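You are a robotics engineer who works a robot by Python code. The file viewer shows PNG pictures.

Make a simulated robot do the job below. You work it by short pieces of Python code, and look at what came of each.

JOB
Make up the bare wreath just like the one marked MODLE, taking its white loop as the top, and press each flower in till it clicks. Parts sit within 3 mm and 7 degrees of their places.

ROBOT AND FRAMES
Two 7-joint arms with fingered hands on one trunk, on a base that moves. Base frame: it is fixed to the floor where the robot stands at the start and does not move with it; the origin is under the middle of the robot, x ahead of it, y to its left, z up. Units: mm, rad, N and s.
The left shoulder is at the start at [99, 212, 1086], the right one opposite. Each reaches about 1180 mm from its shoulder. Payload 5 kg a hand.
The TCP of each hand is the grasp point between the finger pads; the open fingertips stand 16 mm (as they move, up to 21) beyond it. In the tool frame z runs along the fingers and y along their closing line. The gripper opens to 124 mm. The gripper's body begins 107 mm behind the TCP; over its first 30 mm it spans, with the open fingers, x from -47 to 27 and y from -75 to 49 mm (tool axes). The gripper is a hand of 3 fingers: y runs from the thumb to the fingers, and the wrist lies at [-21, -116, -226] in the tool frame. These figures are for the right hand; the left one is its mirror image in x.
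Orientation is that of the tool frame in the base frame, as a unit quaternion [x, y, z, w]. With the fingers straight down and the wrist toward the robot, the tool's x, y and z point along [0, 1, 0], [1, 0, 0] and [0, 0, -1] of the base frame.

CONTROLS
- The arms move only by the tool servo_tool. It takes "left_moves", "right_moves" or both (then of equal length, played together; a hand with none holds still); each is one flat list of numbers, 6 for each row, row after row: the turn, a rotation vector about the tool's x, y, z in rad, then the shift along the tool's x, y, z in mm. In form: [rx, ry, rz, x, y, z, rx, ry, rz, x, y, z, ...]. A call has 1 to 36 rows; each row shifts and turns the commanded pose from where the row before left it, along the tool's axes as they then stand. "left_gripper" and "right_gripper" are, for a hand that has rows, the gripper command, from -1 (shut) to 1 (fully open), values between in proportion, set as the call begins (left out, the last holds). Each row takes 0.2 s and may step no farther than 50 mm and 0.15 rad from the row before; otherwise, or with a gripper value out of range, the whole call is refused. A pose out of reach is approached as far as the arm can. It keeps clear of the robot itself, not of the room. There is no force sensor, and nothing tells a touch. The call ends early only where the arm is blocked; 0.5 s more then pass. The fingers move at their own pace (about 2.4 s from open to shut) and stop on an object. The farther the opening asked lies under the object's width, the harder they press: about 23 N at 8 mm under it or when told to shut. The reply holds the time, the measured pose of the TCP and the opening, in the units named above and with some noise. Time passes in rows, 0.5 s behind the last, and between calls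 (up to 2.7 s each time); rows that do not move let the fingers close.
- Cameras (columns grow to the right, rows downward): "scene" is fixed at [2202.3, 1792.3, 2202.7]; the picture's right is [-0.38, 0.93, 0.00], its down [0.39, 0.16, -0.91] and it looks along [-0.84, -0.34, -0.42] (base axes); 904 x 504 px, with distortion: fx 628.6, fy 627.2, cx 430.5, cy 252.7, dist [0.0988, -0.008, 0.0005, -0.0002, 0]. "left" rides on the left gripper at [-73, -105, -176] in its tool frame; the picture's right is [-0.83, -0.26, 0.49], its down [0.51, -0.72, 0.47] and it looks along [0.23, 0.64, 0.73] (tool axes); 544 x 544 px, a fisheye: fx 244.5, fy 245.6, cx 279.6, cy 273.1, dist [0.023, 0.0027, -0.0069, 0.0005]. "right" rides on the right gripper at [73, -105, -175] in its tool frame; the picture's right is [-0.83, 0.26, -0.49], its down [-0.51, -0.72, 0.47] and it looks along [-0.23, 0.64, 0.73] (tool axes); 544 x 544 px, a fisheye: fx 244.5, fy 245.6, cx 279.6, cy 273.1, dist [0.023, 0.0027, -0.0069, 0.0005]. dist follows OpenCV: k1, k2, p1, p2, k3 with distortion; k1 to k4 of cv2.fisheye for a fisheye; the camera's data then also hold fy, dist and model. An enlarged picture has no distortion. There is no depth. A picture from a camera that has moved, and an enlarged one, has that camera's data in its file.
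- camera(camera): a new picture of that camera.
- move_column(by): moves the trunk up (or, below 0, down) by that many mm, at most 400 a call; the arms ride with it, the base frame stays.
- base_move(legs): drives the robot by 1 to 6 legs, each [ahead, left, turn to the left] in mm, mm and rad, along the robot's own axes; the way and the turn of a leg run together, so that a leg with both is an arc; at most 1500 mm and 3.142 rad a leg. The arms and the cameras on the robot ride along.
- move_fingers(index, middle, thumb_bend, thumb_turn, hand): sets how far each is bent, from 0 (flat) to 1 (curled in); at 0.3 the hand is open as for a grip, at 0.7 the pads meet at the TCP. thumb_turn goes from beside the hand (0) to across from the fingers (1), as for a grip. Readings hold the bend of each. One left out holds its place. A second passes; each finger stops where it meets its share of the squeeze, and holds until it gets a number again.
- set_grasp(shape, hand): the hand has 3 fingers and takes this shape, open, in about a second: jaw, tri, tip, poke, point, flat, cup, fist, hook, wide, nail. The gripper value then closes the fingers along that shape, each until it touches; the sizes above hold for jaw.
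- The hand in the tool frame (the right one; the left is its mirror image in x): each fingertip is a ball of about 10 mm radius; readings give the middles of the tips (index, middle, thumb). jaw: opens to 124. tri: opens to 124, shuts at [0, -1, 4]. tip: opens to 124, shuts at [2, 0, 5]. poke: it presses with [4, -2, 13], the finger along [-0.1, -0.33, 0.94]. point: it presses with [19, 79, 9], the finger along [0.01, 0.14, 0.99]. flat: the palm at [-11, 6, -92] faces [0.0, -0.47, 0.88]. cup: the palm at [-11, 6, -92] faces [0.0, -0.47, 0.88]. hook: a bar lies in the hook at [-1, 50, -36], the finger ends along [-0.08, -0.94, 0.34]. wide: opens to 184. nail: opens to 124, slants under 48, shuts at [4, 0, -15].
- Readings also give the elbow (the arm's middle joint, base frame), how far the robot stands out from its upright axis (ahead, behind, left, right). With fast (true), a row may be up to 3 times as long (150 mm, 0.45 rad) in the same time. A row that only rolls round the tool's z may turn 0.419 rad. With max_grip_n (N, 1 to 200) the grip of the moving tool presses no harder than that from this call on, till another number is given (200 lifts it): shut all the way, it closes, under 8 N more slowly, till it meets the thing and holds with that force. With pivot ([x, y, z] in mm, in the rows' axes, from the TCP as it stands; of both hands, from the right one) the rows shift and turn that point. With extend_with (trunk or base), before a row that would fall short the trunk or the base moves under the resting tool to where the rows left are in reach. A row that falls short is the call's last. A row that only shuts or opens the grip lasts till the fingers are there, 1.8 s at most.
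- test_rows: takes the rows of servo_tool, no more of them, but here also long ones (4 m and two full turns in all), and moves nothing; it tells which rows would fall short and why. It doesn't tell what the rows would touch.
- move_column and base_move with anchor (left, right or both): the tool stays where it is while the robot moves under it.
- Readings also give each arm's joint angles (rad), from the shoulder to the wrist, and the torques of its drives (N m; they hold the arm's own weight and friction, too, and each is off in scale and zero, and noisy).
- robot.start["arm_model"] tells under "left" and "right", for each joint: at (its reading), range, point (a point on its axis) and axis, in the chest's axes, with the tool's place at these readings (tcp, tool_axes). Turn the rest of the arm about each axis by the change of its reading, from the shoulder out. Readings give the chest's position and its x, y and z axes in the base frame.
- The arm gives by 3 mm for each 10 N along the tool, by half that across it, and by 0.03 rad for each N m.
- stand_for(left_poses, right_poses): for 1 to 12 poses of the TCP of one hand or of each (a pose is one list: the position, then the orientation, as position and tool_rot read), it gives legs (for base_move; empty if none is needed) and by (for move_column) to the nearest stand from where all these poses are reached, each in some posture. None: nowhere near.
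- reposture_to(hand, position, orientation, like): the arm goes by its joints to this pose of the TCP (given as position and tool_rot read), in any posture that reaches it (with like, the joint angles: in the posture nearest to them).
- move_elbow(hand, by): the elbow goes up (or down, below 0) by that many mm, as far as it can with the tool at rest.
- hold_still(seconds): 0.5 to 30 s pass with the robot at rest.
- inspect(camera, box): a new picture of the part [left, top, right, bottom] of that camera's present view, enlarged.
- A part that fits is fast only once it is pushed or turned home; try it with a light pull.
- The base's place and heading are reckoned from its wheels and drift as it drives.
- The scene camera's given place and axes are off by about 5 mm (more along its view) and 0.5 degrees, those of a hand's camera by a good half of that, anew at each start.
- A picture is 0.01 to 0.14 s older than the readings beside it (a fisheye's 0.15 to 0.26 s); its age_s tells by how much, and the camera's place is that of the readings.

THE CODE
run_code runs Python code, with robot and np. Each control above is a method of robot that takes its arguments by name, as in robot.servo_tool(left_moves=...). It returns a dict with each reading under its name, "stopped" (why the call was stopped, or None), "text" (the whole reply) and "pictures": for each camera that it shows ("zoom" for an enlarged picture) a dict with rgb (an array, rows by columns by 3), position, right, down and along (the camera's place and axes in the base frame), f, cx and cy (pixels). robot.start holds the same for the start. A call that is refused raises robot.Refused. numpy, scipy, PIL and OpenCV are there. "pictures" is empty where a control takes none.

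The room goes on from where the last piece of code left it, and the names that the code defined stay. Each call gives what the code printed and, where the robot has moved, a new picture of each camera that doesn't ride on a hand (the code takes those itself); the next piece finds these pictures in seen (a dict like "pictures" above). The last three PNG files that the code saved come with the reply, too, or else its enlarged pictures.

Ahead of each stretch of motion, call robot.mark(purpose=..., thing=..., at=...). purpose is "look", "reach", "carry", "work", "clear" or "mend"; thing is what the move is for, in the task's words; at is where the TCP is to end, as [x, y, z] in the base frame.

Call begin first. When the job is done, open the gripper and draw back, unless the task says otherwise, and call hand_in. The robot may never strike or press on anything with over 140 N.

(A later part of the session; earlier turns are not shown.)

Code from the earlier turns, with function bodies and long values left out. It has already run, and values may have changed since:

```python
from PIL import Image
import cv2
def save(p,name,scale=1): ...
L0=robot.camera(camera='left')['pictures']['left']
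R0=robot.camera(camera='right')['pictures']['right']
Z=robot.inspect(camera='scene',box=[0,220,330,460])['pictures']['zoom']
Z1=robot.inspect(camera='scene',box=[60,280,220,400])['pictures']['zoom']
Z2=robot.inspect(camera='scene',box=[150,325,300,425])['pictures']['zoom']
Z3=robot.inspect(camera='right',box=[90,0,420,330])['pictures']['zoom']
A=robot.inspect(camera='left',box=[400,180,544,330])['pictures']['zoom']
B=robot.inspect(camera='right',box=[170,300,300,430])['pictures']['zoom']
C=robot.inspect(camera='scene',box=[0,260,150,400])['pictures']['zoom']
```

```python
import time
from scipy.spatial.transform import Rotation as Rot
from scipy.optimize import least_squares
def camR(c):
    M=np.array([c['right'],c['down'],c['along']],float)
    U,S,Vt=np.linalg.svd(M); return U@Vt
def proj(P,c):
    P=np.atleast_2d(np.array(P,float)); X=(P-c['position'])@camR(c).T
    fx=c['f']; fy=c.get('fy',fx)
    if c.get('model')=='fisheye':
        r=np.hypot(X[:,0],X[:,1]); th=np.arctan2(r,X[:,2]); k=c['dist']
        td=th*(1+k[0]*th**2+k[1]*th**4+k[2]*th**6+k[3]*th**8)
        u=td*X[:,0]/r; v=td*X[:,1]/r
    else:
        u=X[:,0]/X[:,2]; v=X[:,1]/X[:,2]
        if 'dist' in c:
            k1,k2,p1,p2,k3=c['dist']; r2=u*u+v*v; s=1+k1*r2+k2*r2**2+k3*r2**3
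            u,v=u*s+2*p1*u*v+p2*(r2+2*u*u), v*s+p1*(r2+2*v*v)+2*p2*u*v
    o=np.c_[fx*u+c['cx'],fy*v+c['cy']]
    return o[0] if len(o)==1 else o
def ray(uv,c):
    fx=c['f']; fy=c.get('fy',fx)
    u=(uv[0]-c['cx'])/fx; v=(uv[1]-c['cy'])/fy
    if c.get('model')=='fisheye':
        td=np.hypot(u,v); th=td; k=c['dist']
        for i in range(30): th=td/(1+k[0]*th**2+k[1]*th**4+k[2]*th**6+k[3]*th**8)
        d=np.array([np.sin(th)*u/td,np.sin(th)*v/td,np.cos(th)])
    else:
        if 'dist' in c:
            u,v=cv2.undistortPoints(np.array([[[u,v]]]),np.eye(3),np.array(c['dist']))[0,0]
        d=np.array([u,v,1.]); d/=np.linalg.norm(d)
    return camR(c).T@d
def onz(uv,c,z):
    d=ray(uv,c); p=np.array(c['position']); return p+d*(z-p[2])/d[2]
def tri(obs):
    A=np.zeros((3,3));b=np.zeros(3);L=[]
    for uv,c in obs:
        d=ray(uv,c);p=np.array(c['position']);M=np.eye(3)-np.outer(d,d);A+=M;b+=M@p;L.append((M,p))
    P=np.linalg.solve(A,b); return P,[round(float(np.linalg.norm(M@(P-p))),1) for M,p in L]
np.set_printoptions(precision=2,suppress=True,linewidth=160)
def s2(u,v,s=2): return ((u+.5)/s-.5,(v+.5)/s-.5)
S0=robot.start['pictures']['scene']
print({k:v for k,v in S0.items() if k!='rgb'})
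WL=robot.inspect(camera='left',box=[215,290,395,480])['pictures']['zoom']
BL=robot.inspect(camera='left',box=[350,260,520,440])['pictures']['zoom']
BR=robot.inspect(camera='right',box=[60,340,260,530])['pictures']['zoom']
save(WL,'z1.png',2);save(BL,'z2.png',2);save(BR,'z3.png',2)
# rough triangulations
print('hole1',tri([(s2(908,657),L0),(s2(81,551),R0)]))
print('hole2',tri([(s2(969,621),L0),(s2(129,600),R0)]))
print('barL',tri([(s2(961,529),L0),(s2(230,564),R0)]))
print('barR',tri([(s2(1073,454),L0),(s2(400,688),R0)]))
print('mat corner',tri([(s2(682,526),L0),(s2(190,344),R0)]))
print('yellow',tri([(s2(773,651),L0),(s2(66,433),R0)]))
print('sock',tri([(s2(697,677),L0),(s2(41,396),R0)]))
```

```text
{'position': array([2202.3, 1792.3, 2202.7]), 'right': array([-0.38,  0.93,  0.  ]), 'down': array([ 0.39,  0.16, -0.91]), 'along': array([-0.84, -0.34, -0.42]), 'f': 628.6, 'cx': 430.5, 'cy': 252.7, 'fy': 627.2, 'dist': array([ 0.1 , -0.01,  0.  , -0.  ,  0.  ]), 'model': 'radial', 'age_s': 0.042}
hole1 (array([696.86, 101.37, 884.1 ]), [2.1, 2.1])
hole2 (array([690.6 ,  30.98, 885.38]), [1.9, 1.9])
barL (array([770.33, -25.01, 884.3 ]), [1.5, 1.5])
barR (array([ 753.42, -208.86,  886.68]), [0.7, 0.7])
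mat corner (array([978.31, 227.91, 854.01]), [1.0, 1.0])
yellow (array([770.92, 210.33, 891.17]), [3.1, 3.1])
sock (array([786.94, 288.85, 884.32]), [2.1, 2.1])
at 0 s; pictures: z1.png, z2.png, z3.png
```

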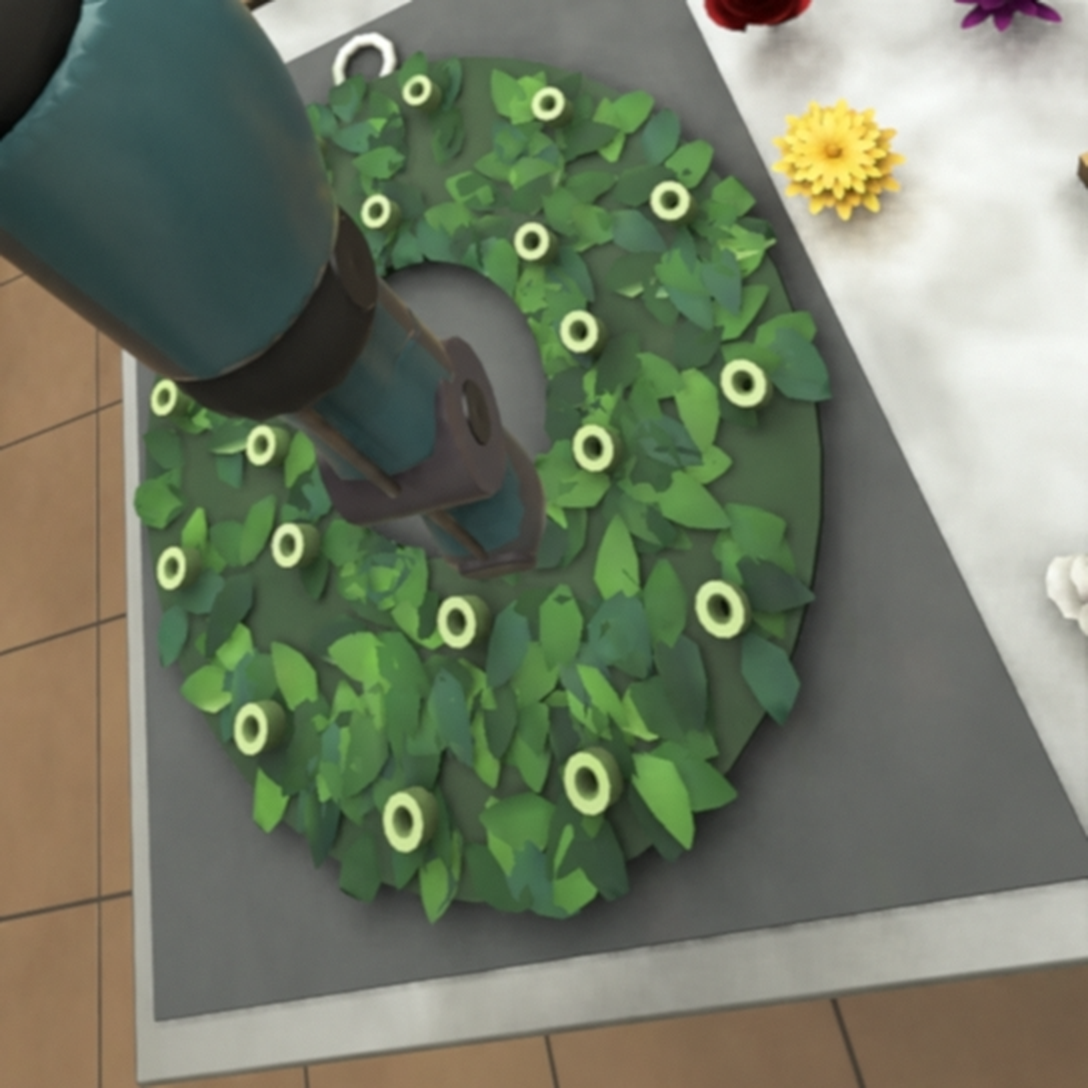

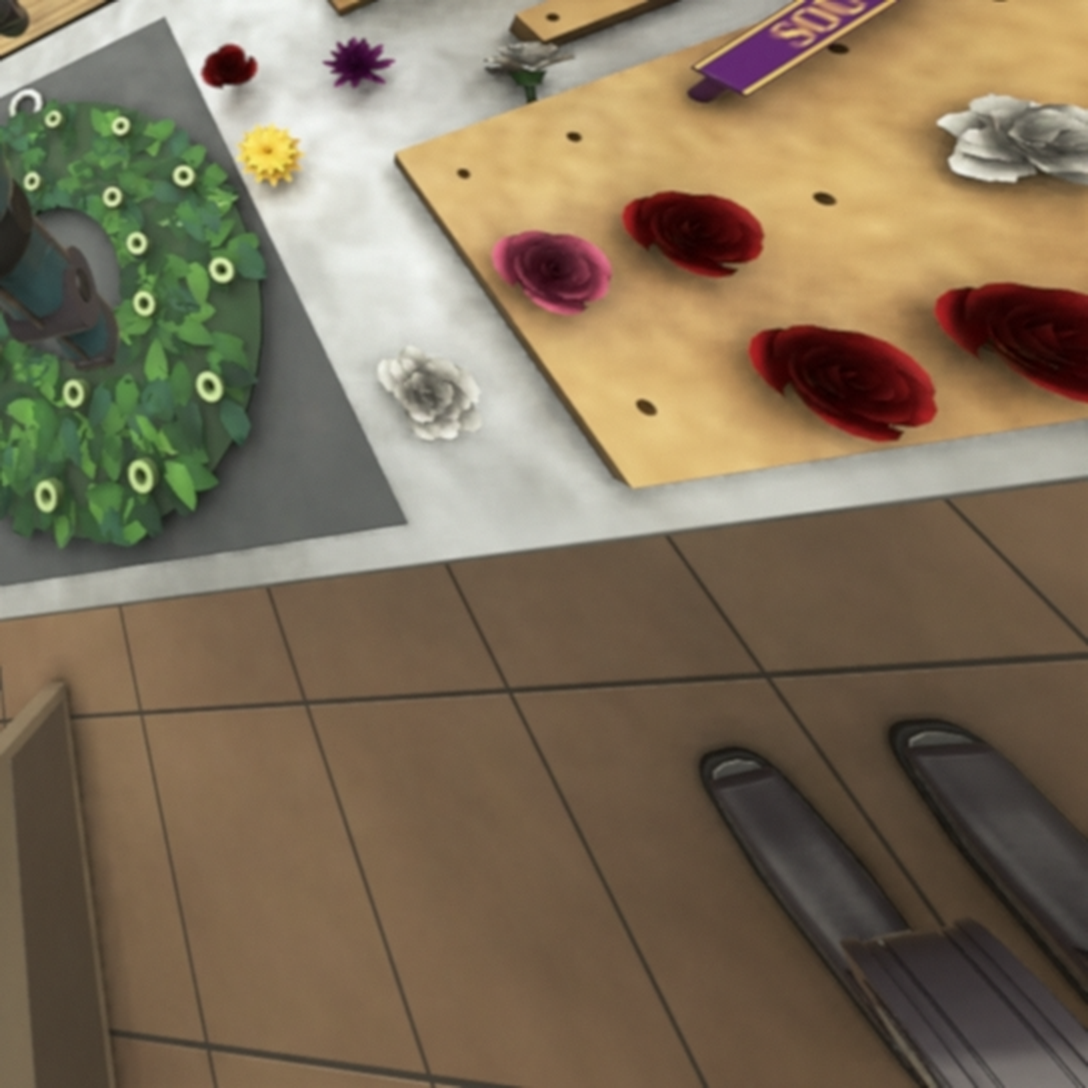

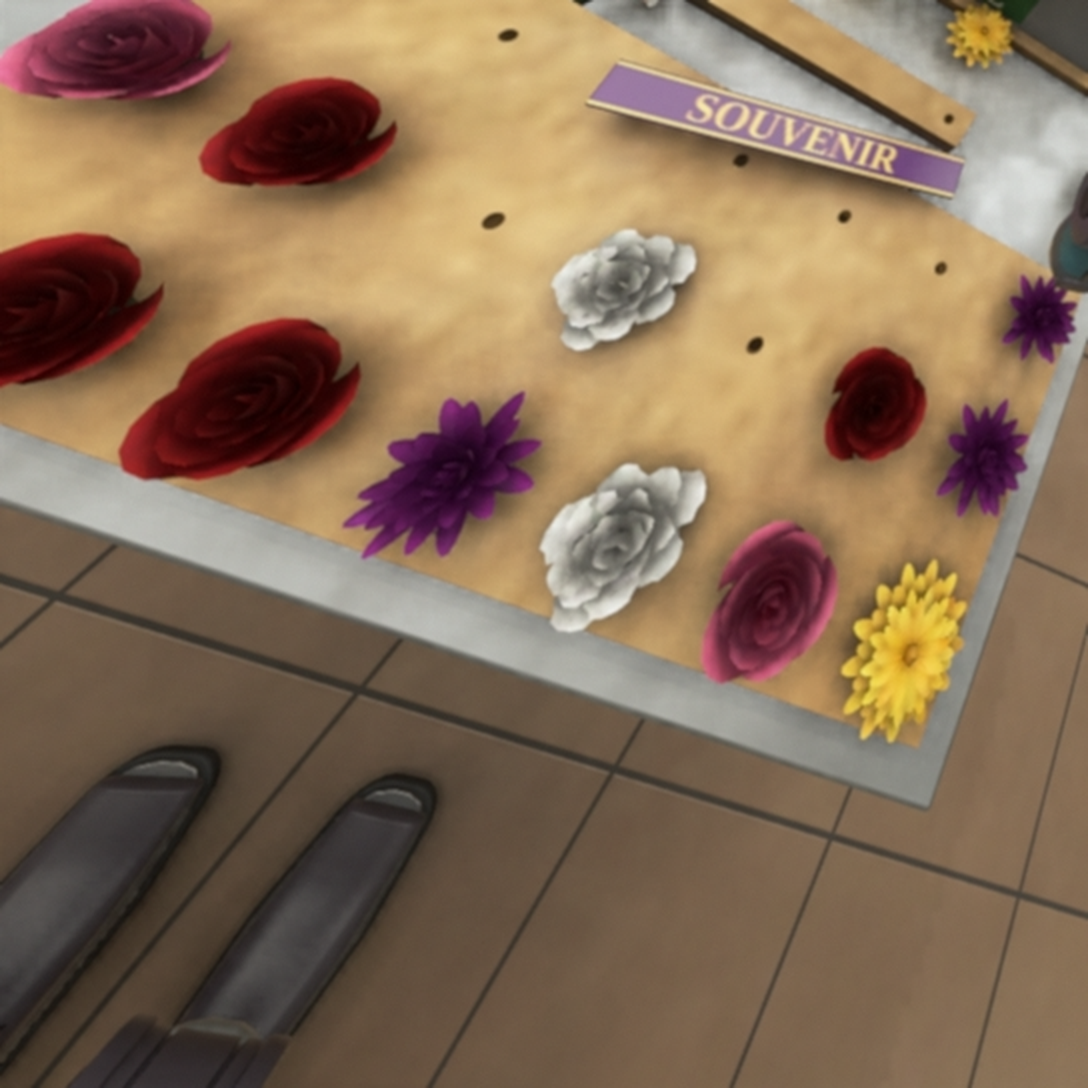

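```python
import pickle
CUR={'scene':S0,'left':L0,'right':R0}
def refresh(cam):
    CUR[cam]=robot.camera(camera=cam)['pictures'][cam]; return CUR[cam]
def zoom(cam,P,r):
    c=CUR[cam]; P=np.array(P,float)
    d=P-c['position']; d/=np.linalg.norm(d); a=np.cross(d,[0.3,0.2,1]); a/=np.linalg.norm(a); b=np.cross(d,a)
    pts=np.array([P+r*(np.cos(t)*a+np.sin(t)*b) for t in np.linspace(0,6.28,16)])
    uv=proj(pts,c); H,W=c['rgb'].shape[:2]
    box=[max(0,int(uv[:,0].min())),max(0,int(uv[:,1].min())),min(W,int(uv[:,0].max())+1),min(H,int(uv[:,1].max())+1)]
    return robot.inspect(camera=cam,box=box)['pictures']['zoom']
def warp(c,O,ex,ey,w,h,res):
    # picture of the plane O+ex*a+ey*b ; columns along ex, rows along ey
    a=(np.arange(int(w/res))-(int(w/res)-1)/2)*res; b=(np.arange(int(h/res))-(int(h/res)-1)/2)*res
    A,B=np.meshgrid(a,b); P=np.array(O,float)+A[...,None]*np.array(ex,float)+B[...,None]*np.array(ey,float)
    uv=proj(P.reshape(-1,3),c).reshape(A.shape+(2,)).astype(np.float32)
    return cv2.remap(c['rgb'],uv[...,0],uv[...,1],cv2.INTER_CUBIC)
def top(c,O,w,h,res): return warp(c,O,[0,-1,0],[-1,0,0],w,h,res)   # robot's view: up=+x, right=-y
def facing(c,P,w,res,h=None):
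    d=np.array(P,float)-c['position']; d/=np.linalg.norm(d); ex=np.cross(d,[0,0,1.]); ex/=np.linalg.norm(ex); ey=np.cross(d,ex)
    return warp(c,P,ex,ey,w,h or w,res),ex,ey
def grid(im,O,res,step=50):
    im=im.copy(); H,W=im.shape[:2]
    for y in np.arange(-1000,1000,step):
        u=(O[1]-y)/res+(W-1)/2
        if 0<=u<W: cv2.line(im,(int(round(u)),0),(int(round(u)),H),(0,255,255),1); cv2.putText(im,str(y),(int(u)+2,12),0,0.4,(255,0,0),1)
    for x in np.arange(0,2000,step):
        v=(O[0]-x)/res+(H-1)/2
        if 0<=v<H: cv2.line(im,(0,int(round(v))),(W,int(round(v))),(0,255,255),1); cv2.putText(im,str(x),(2,int(v)-2),0,0.4,(255,0,0),1)
    return im
def sv(im,name): Image.fromarray(im).save(name)
O=[740,100,885]
sv(grid(top(L0,O,1100,600,0.8),O,0.8),'z1.png')
sv(grid(top(R0,O,1100,600,0.8),O,0.8),'z2.png')
sv(grid(top(Z,O,1100,600,0.8),O,0.8),'z3.png')
```

```text
at 0 s; pictures: z1.png, z2.png, z3.png
```

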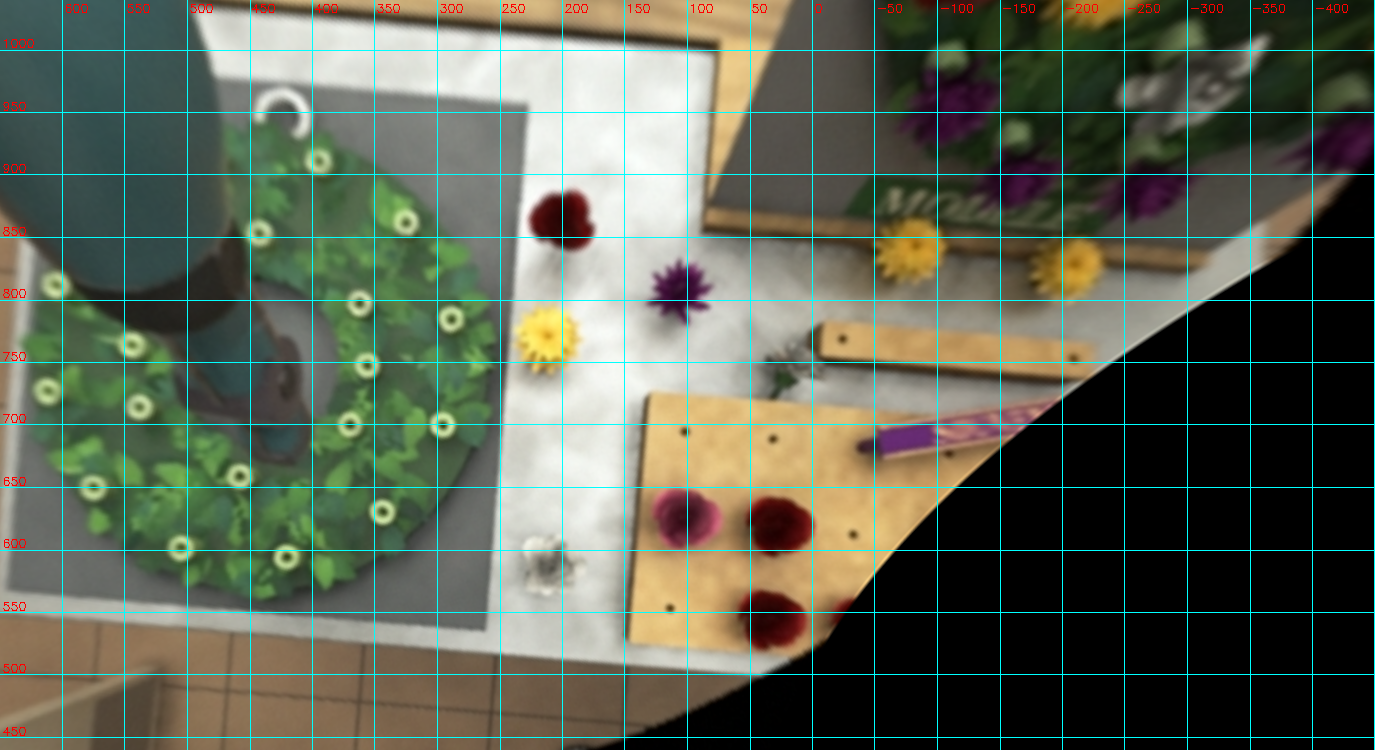

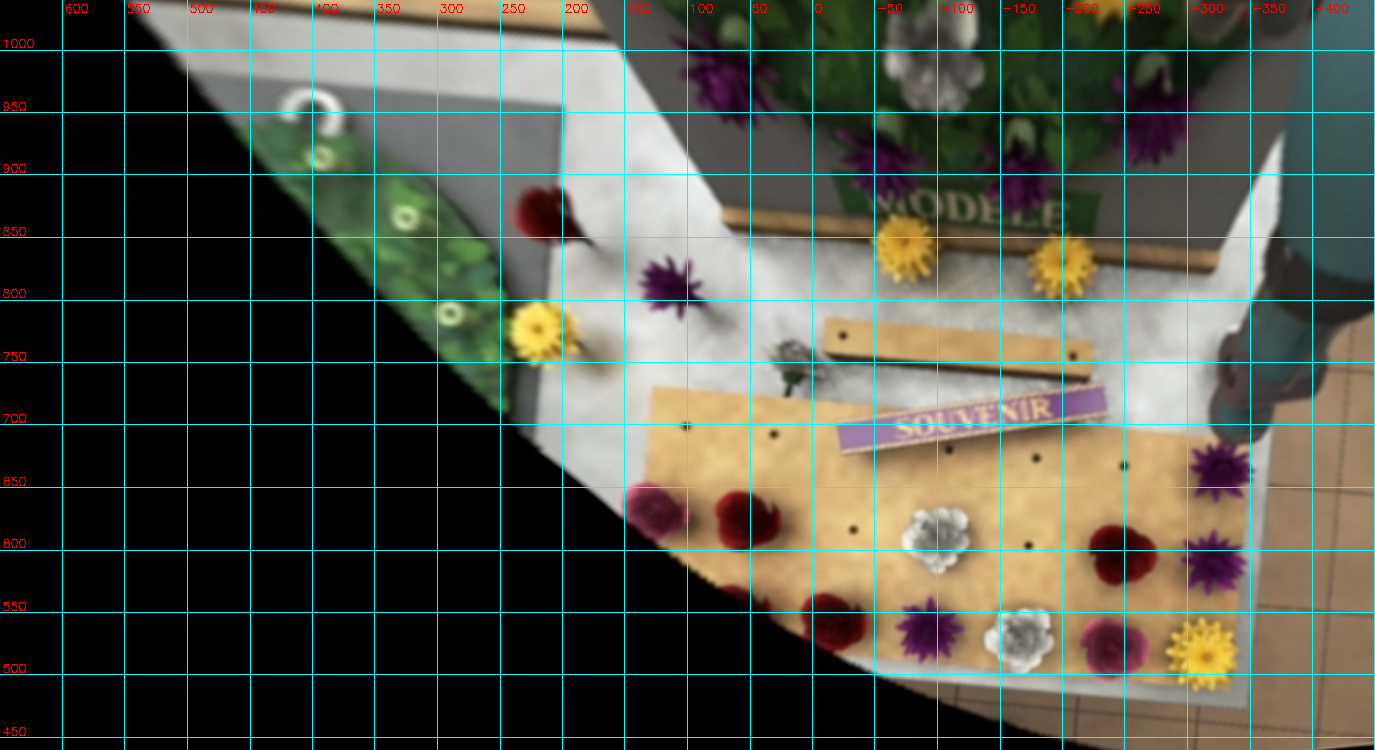

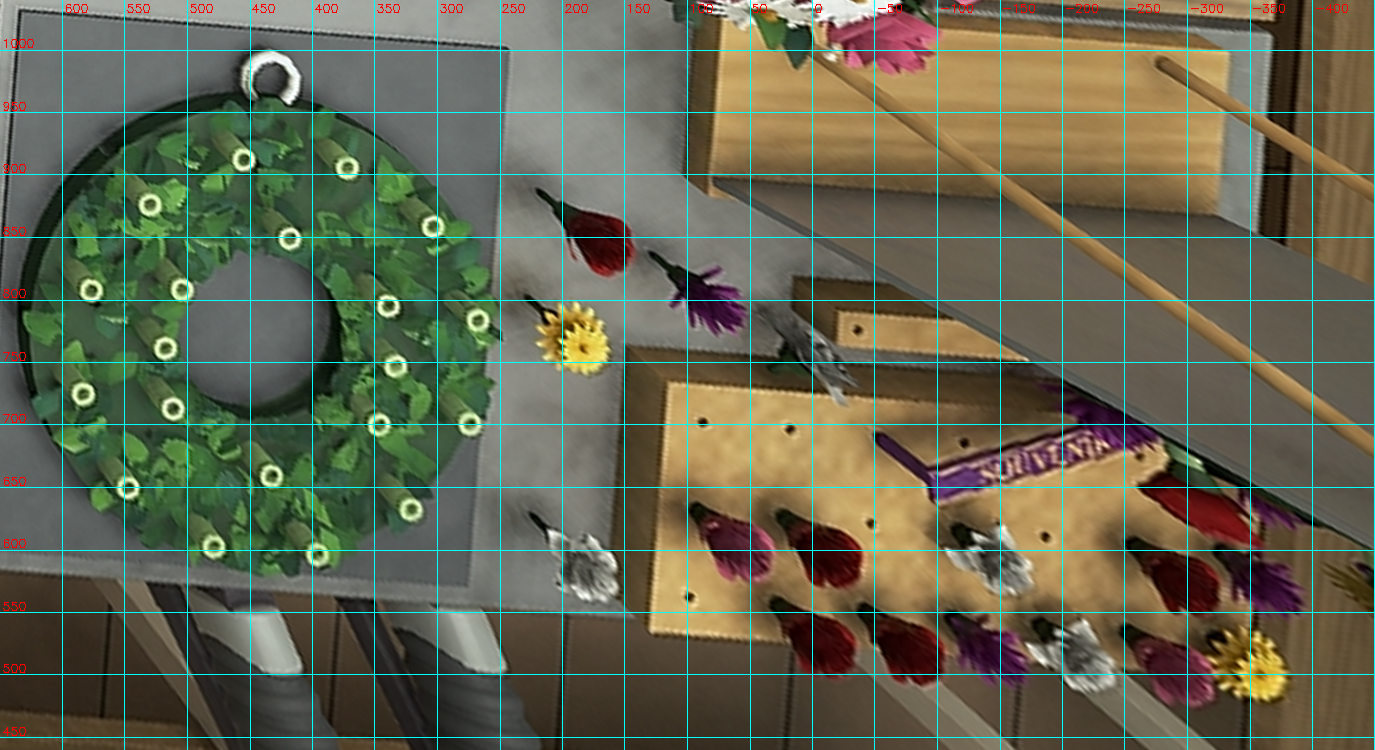

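```python
from scipy import ndimage as ndi
def ringfit(c,P,ro=9.0,ri=4.6,search=8,res=0.2):
    w=2*(search+ro+4); im=top(c,P,w,w,res).astype(float); g=im[...,0]*0.6+im[...,1]*0.4
    n=int((ro+3)/res); yy,xx=np.mgrid[-n:n+1,-n:n+1]*res; r=np.hypot(xx,yy)
    t=np.clip((ro-r)/0.8+.5,0,1)*np.clip((r-ri)/0.8+.5,0,1); m=(r<ro+2.5).astype(np.float32)
    t=(t-(t*m).sum()/m.sum())*m
    sc=cv2.matchTemplate(g.astype(np.float32),t.astype(np.float32),cv2.TM_CCORR)/ (t*t).sum()
    i,j=np.unravel_index(sc.argmax(),sc.shape)
    def sub(a,b,cc): 
        d=a-2*b+cc; return 0 if d==0 else 0.5*(a-cc)/d
    di=sub(sc[i-1,j],sc[i,j],sc[i+1,j]) if 0<i<sc.shape[0]-1 else 0
    dj=sub(sc[i,j-1],sc[i,j],sc[i,j+1]) if 0<j<sc.shape[1]-1 else 0
    v=i+di+n; u=j+dj+n; H,W=g.shape
    Q=np.array([P[0]-(v-(H-1)/2)*res,P[1]-(u-(W-1)/2)*res,P[2]])
    return Q,float(sc[i,j])
def holefit(c,P,r0=3.6,search=7,res=0.2):
    w=2*(search+r0+4); im=top(c,P,w,w,res).astype(float); g=im[...,0]
    bg=np.median(g); m=(g<bg*0.72); lab,n=ndi.label(m)
    if n==0: return None,0
    H,W=g.shape; best=None
    for k in range(1,n+1):
        ys,xs=np.nonzero(lab==k); a=len(ys)*res*res
        if 20<a<70:
            d=np.hypot(ys.mean()-H/2,xs.mean()-W/2)
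            if best is None or d<best[0]: best=(d,ys.mean(),xs.mean(),a)
    if best is None: return None,0
    return np.array([P[0]-(best[1]-(H-1)/2)*res,P[1]-(best[2]-(W-1)/2)*res,P[2]]),2*np.sqrt(best[3]/np.pi)
# socket pattern: angle clockwise from the loop, seen from above
SK={}
for a in (15,45,75,105,135,165): SK['o%d'%a]=(1,a); SK['o-%d'%a]=(1,-a)
for a in (0,60,-60,90,-90,120,-120,180): SK['i%d'%a]=(0,a)
def sockpos(k,cx,cy,z,th,Ri=92.5,Ro=163.):
    o,a=SK[k]; r=Ro if o else Ri; t=th-np.radians(a); return np.array([cx+r*np.cos(t),cy+r*np.sin(t),z])
def to_obs(Q,c): return dict(uv=proj(Q,c),cam={k:v for k,v in c.items() if k!='rgb'})
OB=[]
for cam,(cx,cy),ks in (('left',(757,450),['o15','o45','o75','o105','o135','o165','o-165','o-135','o-105','o-75','i0','i60','i90','i120','i180','i-120','i-90']),('right',(760,450),['o15','o45','o75']),('scene',(756,425),list(SK))):
    for k in ks:
        P=sockpos(k,cx,cy,885,np.radians(-5)); c=zoom(cam,P,35); Q,s=ringfit(c,P)
        print(cam,k,Q,round(s)); OB.append(dict(name=k,src=cam,t=0,**to_obs(Q,c)))
c=zoom('left',sockpos('o135',757,450,885,np.radians(-5)),25); sv(top(c,[631,344,885],50,50,0.08),'z1.png')
```

```text
left o15 [908.52 394.22 885.  ] 130
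left o45 [859.99 324.51 885.  ] 141
left o75 [783.26 288.39 885.  ] 149
left o105 [698.88 295.35 885.  ] 137
left o135 [629.49 343.47 885.  ] 140
left o165 [593.53 419.99 885.  ] 129
left o-165 [600.51 504.28 885.  ] 112
left o-135 [648.73 574.05 885.  ] 126
left o-105 [725.39 610.53 885.  ] 118
left o-75 [810.   603.82 885.  ] 129
left i0 [851.41 441.53 885.  ] 136
left i60 [795.74 361.45 885.  ] 132
left i90 [746.43 355.48 885.  ] 145
left i120 [698.91 369.41 885.  ] 139
left i180 [657.53 457.23 885.  ] 128
left i-120 [712.99 537.32 885.  ] 122
left i-90 [762.28 543.3  885.  ] 130
right o15 [913.6  393.13 885.  ] 110
right o45 [865.27 324.6  885.  ] 107
right o75 [789.11 289.22 885.  ] 124
scene o15 [906.76 373.61 885.  ] 110
scene o-15 [913.16 456.38 885.  ] 125
scene o45 [859.72 305.06 885.  ] 119
scene o-45 [877.37 531.39 885.  ] 113
scene o75 [784.79 269.2  885.  ] 106
scene o-75 [808.69 578.27 885.  ] 125
scene o105 [701.97 275.61 885.  ] 103
scene o-105 [725.95 584.74 885.  ] 125
scene o135 [633.44 322.52 885.  ] 104
scene o-135 [650.95 548.86 885.  ] 116
scene o165 [597.56 397.48 885.  ] 94
scene o-165 [603.98 480.28 885.  ] 110
scene i0 [850.36 419.61 885.  ] 127
scene i60 [796.41 340.85 885.  ] 127
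scene i-60 [809.34 505.66 885.  ] 114
scene i90 [748.22 334.94 885.  ] 115
scene i-90 [762.52 519.03 885.  ] 119
scene i120 [701.34 348.24 885.  ] 115
scene i-120 [714.16 512.94 885.  ] 116
scene i180 [660.2  434.22 885.  ] 112
at 0 s; pictures: z1.png
```

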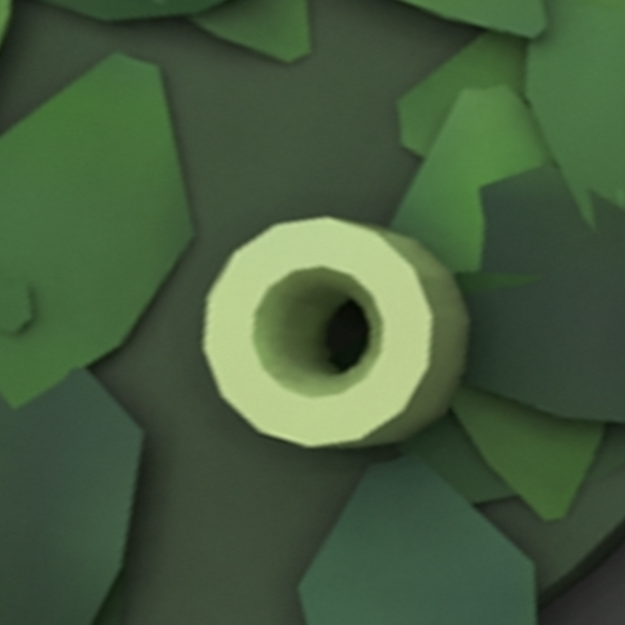

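```python
def holepos(i,j,x0=555.,y0=113.,z=885.,th=np.radians(-5),p=70.):
    # i rows away from robot, j columns to the right
    ex=np.array([np.cos(th),np.sin(th),0]); ey=np.array([np.sin(th),-np.cos(th),0])
    return np.array([x0,y0,z])+ex*p*i+ey*p*j
H={'h00':holepos(0,0),'h12':holepos(1,2),'h14':holepos(1,4),'h20':holepos(2,0),'h21':holepos(2,1),'h23':holepos(2,3),'h24':holepos(2,4),'h25':holepos(2,5),'bL':np.array([770,-25,885.]),'bR':np.array([753,-209,885.])}
for cam,off,ks in (('left',[-1,0,0],['h00','h12','h20','h21','h23','bL','bR']),('right',[2,0,0],['h12','h14','h20','h21','h23','h24','h25','bL','bR']),('scene',[7,-14,0],['h00','h12','h14','h20','h21','h23','h25','bL'])):
    for k in ks:
        P=H[k]+off; c=zoom(cam,P,30); Q,s=holefit(c,P)
        print(cam,k,Q,s)
        if Q is not None: OB.append(dict(name=k,src=cam,t=0,**to_obs(Q,c)))
def adj(c,d):
    # d: 3 shift (mm), 3 rotation (rad), in the camera's own axes
    M=camR(c); c2=dict(c); c2['position']=np.array(c['position'])+M.T@d[:3]
    M2=Rot.from_rotvec(d[3:6]).as_matrix().T@M
    c2['right'],c2['down'],c2['along']=M2; return c2
def unpack(x):
    return dict(left=x[0:6],right=x[6:12],scene=x[12:18],w=x[18:24],b=x[24:29],bL=x[29:32],bR=x[32:35])
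def feat(k,u):
    if k in SK: return sockpos(k,*u['w'])
    if k[0]=='h': return holepos(int(k[1]),int(k[2]),*u['b'])
    return u[k]
def res(x):
    u=unpack(x); r=[]
    for o in OB:
        c=adj(o['cam'],u[o['src']]); P=feat(o['name'],u); d=np.linalg.norm(P-c['position'])
        r+=list((proj(P,c)-o['uv'])/c['f']*d/0.3)
    for k,(sp,sr) in dict(left=(2,.004),right=(2,.004),scene=(5,.008)).items():
        r+=list(u[k][:3]/sp)+list(u[k][3:]/sr)
    return np.array(r)
x0=np.r_[np.zeros(18),757,450,885,np.radians(-5),92.5,163,555,113,885,np.radians(-5),70,770,-25,885,753,-209,885]
s=least_squares(res,x0,x_scale=np.where(np.abs(x0)>1,1,0.01)); U=unpack(s.x)
np.set_printoptions(precision=4)
for k,v in U.items(): print(k,v)
r=res(s.x)[:2*len(OB)].reshape(-1,2)*0.3; print(np.sqrt((r**2).mean()),np.abs(r).max())
np.set_printoptions(precision=2)
for o,e in zip(OB,r):
    if np.abs(e).max()>0.4: print(o['name'],o['src'],e)
cov=np.linalg.inv(s.jac.T@s.jac); print(np.sqrt(np.diag(cov))[18:])
```

```text
left h00 [552.68 113.87 885.  ] 7.758786353230671
left h12 [611.31 -32.63 885.  ] 7.755503600237002
left h20 [693.55 101.93 885.  ] 7.869585214985497
left h21 [687.64  31.56 885.  ] 7.8533893031589415
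left h23 None 0
left bL [767.21 -23.8  885.  ] 7.87282039917765
left bR [ 751.51 -208.42  885.  ] 7.798071598578162
right h12 [615.69 -33.79 885.  ] 7.788268864849439
right h14 [ 603.   -173.99  885.  ] 7.804599914161532
right h20 [698.53 100.08 885.  ] 7.814382161469863
right h21 [692.14  29.97 885.  ] 7.817640190446719
right h23 [ 679.47 -110.3   885.  ] 8.03608796050463
right h24 [ 673.09 -180.29  885.  ] 7.817640190446719
right h25 [ 666.77 -250.38  885.  ] 7.83715992168236
right bL [770.89 -25.68 885.  ] 7.876054254479024
right bR [ 754.16 -209.82  885.  ] 7.859871672651539
scene h00 [563.59 100.26 885.  ] 7.686241921492685
scene h12 [622.56 -44.77 885.  ] 7.719301179096824
scene h14 [ 611.69 -184.31  885.  ] 7.729191383254386
scene h20 [703.25  89.48 885.  ] 7.804599914161532
scene h21 [697.81  19.66 885.  ] 7.7522194571296605
scene h23 [ 686.96 -119.92  885.  ] 7.619693119799735
scene h25 [ 659.63 -272.18  885.  ] 8.942004440245388
scene bL [776.9  -34.58 885.  ] 7.827406140775885
left [ 1.2937 -2.5198  2.6201 -0.0017  0.001   0.    ]
right [-3.3577 -0.811  -2.1319  0.0045 -0.0056 -0.0019]
scene [ -7.7103 -11.6609   9.2837  -0.0017   0.0064  -0.0033]
w [752.5757 441.2457 896.7191  -0.0819  93.7076 158.9177]
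b [556.3282 114.0662 891.6196  -0.0858  69.4177]
bL [767.1335 -21.4517 890.4998]
bR [ 751.6292 -203.1636  890.9293]
1.0316061849275866 8.310322302410011
i0 left [0.25 0.75]
i60 left [-0.54  0.47]
i90 left [ 2.16 -0.98]
i120 left [-0.8  -0.32]
i180 left [-0.19 -0.96]
i-120 left [ 0.72 -0.52]
i-90 left [-1.95  0.92]
o15 scene [-0.06 -0.41]
o45 scene [-0.12 -0.68]
o75 scene [-0.13 -0.8 ]
o-75 scene [-0.06  0.8 ]
o105 scene [-0.11 -0.69]
o-105 scene [-0.08  0.85]
o-135 scene [-0.1   0.78]
o-165 scene [-0.05  0.49]
i0 scene [ 0.44 -0.46]
i60 scene [ 0.7  -0.37]
i90 scene [-1.96 -1.07]
i-90 scene [1.82 1.15]
i-120 scene [-0.83  0.58]
i180 scene [-0.57  0.63]
h00 left [-0.82 -0.54]
h12 left [0.69 0.14]
h14 right [-0.55  0.25]
h20 right [0.82 0.  ]
bL right [0.69 0.05]
bR right [ 0.25 -0.47]
h12 scene [ 0.8  -1.52]
h14 scene [ 1.29 -2.51]
h20 scene [ 0.14 -0.83]
h21 scene [ 0.42 -1.3 ]
h23 scene [ 0.97 -2.28]
h25 scene [-2.91  8.31]
bL scene [ 0.35 -0.62]
[1.52 1.52 1.71 0.   0.2  0.32 1.5  1.45 1.71 0.   0.15 1.5  1.47 1.72 1.6  1.65 1.79]
at 0 s; pictures: 079_zoom.png, 080_zoom.png, 081_zoom.png
```

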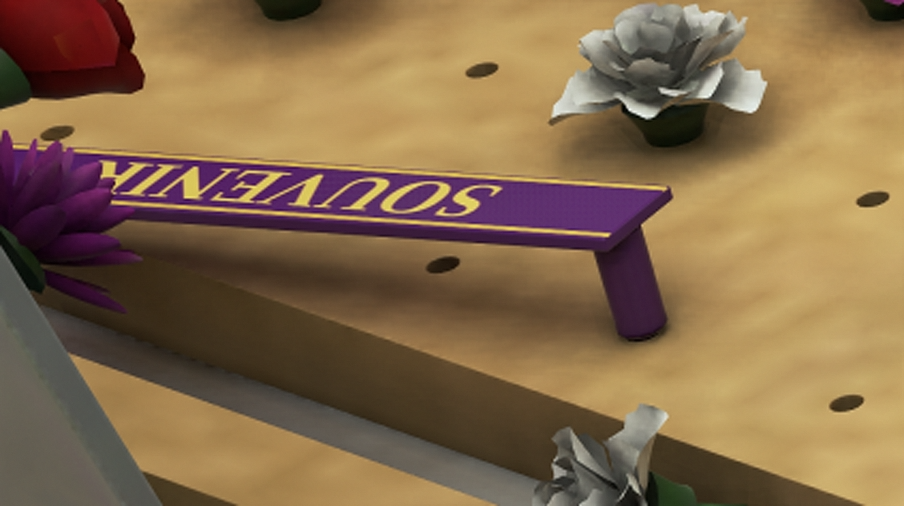

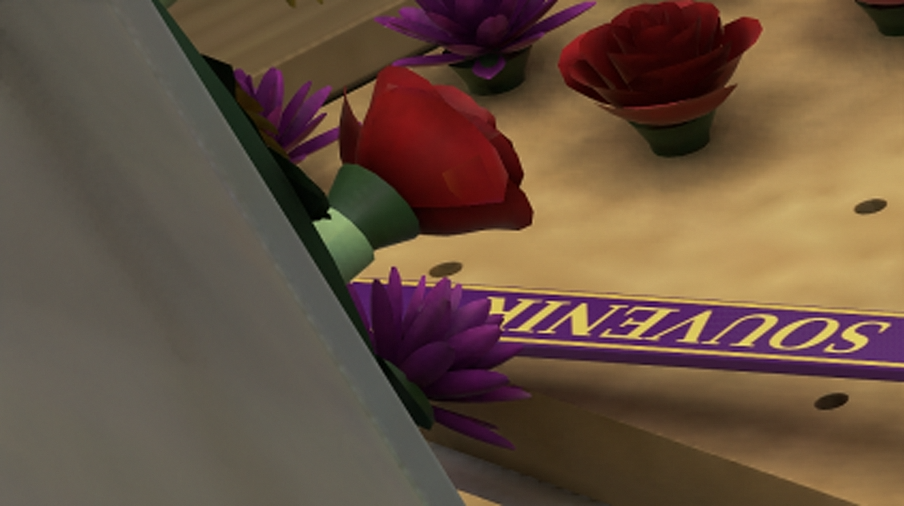

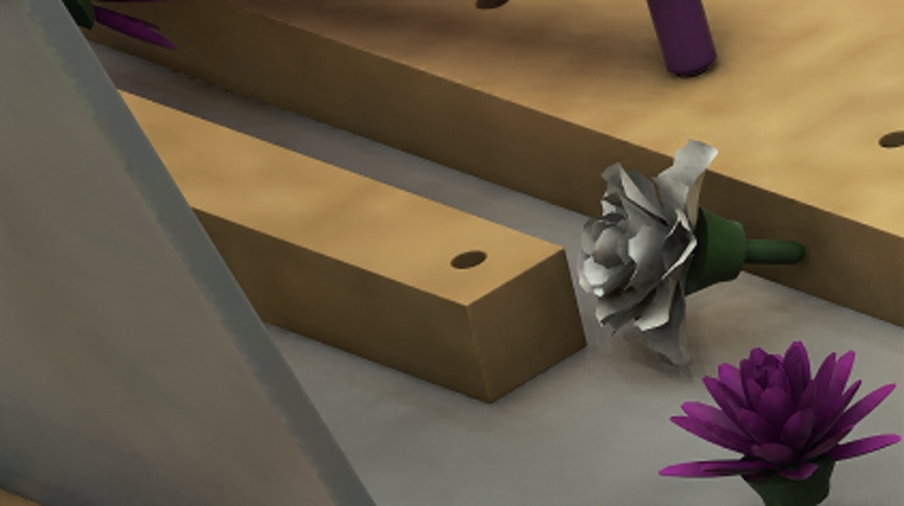

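```python
OB=[o for o in OB if not(o['name']=='h25' and o['src']=='scene')]
def sockpos(k,cx,cy,z,th,Ri=95,Ro=160.,Rr=92.):
    o,a=SK[k]; r=Ro if o else (Rr if abs(a)==90 else Ri); t=th-np.radians(a); return np.array([cx+r*np.cos(t),cy+r*np.sin(t),z])
def unpack(x):
    return dict(left=x[0:6],right=x[6:12],scene=x[12:18],w=x[18:25],b=x[25:30],bL=x[30:33],bR=x[33:36])
x0=np.r_[np.zeros(18),757,450,885,np.radians(-5),95,160,92,555,113,885,np.radians(-5),70,770,-25,885,753,-209,885]
s=least_squares(res,x0,x_scale=np.where(np.abs(x0)>1,1,0.01)); U=unpack(s.x)
np.set_printoptions(precision=4)
for k,v in U.items(): print(k,v)
r=res(s.x)[:2*len(OB)].reshape(-1,2)*0.3; print(np.sqrt((r**2).mean()),np.abs(r).max())
np.set_printoptions(precision=2)
for o,e in zip(OB,r):
    if np.abs(e).max()>0.25: print(o['name'],o['src'],e)
cov=np.linalg.inv(s.jac.T@s.jac); print(np.sqrt(np.diag(cov))[18:])
```

```text
left [ 1.0335 -1.7664  2.4783 -0.0018  0.0047 -0.0006]
right [-1.1265  0.8311 -2.6472  0.0026 -0.0037 -0.0043]
scene [ 0.2981 -2.7651 -1.384  -0.0002  0.0058  0.0027]
w [752.3981 441.68   892.5995  -0.0838  95.0004 159.8799  91.9907]
b [554.0415 112.1938 888.3165  -0.0842  70.0001]
bL [766.3402 -24.1734 888.309 ]
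bR [ 750.7854 -207.3852  888.5772]
0.06212919889373735 0.26280222535567693
o45 right [0.26 0.11]
[1.52 1.52 1.71 0.   0.21 0.33 0.24 1.51 1.45 1.72 0.   0.15 1.5  1.47 1.73 1.61 1.65 1.79]
at 0 s; pictures: none, as the robot has not moved
```

```python
def cz(cam,P,r): return adj(zoom(cam,P,r),U[cam])
def view(cam,P,w=80,res=0.16,ticks=10):
    c=cz(cam,P,w*0.55); im,ex,ey=facing(c,P,w,res); im=im.copy(); n=im.shape[0]; m=(n-1)/2
    for t in np.arange(-int(w/2/ticks),int(w/2/ticks)+1)*ticks:
        q=int(round(m+t/res)); cv2.line(im,(q,0),(q,6),(0,255,255),1); cv2.line(im,(0,q),(6,q),(0,255,255),1)
    cv2.drawMarker(im,(int(round(m)),int(round(m))),(0,255,255),cv2.MARKER_CROSS,10,1)
    return dict(im=im,c=c,P=np.array(P,float),ex=ex,ey=ey,res=res,m=m,cam=cam)
def vobs(v,u,w): return (proj(v['P']+v['ex']*(u-v['m'])*v['res']+v['ey']*(w-v['m'])*v['res'],v['c']),v['c'])
def sheet(vs,name,cols=3):
    ims=[v['im'] if isinstance(v,dict) else v for v in vs]
    while len(ims)%cols: ims.append(np.zeros_like(ims[0]))
    sv(np.vstack([np.hstack(ims[i:i+cols]) for i in range(0,len(ims),cols)]),name)
LO={'R_t':[857,198,885],'Y_t':[767,209,885],'P_t':[803,103,885],'W_t':[587,208,885],'W_ly':[745,12,880]}
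V1=[view('scene',P) for P in LO.values()]+[view('scene',holepos(1,1,*U['b'])+[0,0,15])]
sheet(V1,'z1.png')
V2=[view('left',P) for P in LO.values()]+[view('left',holepos(1,1,*U['b'])+[0,0,15])]
sheet(V2,'z2.png')
V3=[view('right',P) for P in [LO['R_t'],LO['Y_t'],LO['P_t'],[835,-75,885],LO['W_ly'],[822,-200,885]]]
sheet(V3,'z3.png')
```

```text
at 0 s; pictures: z1.png, z2.png, z3.png
```

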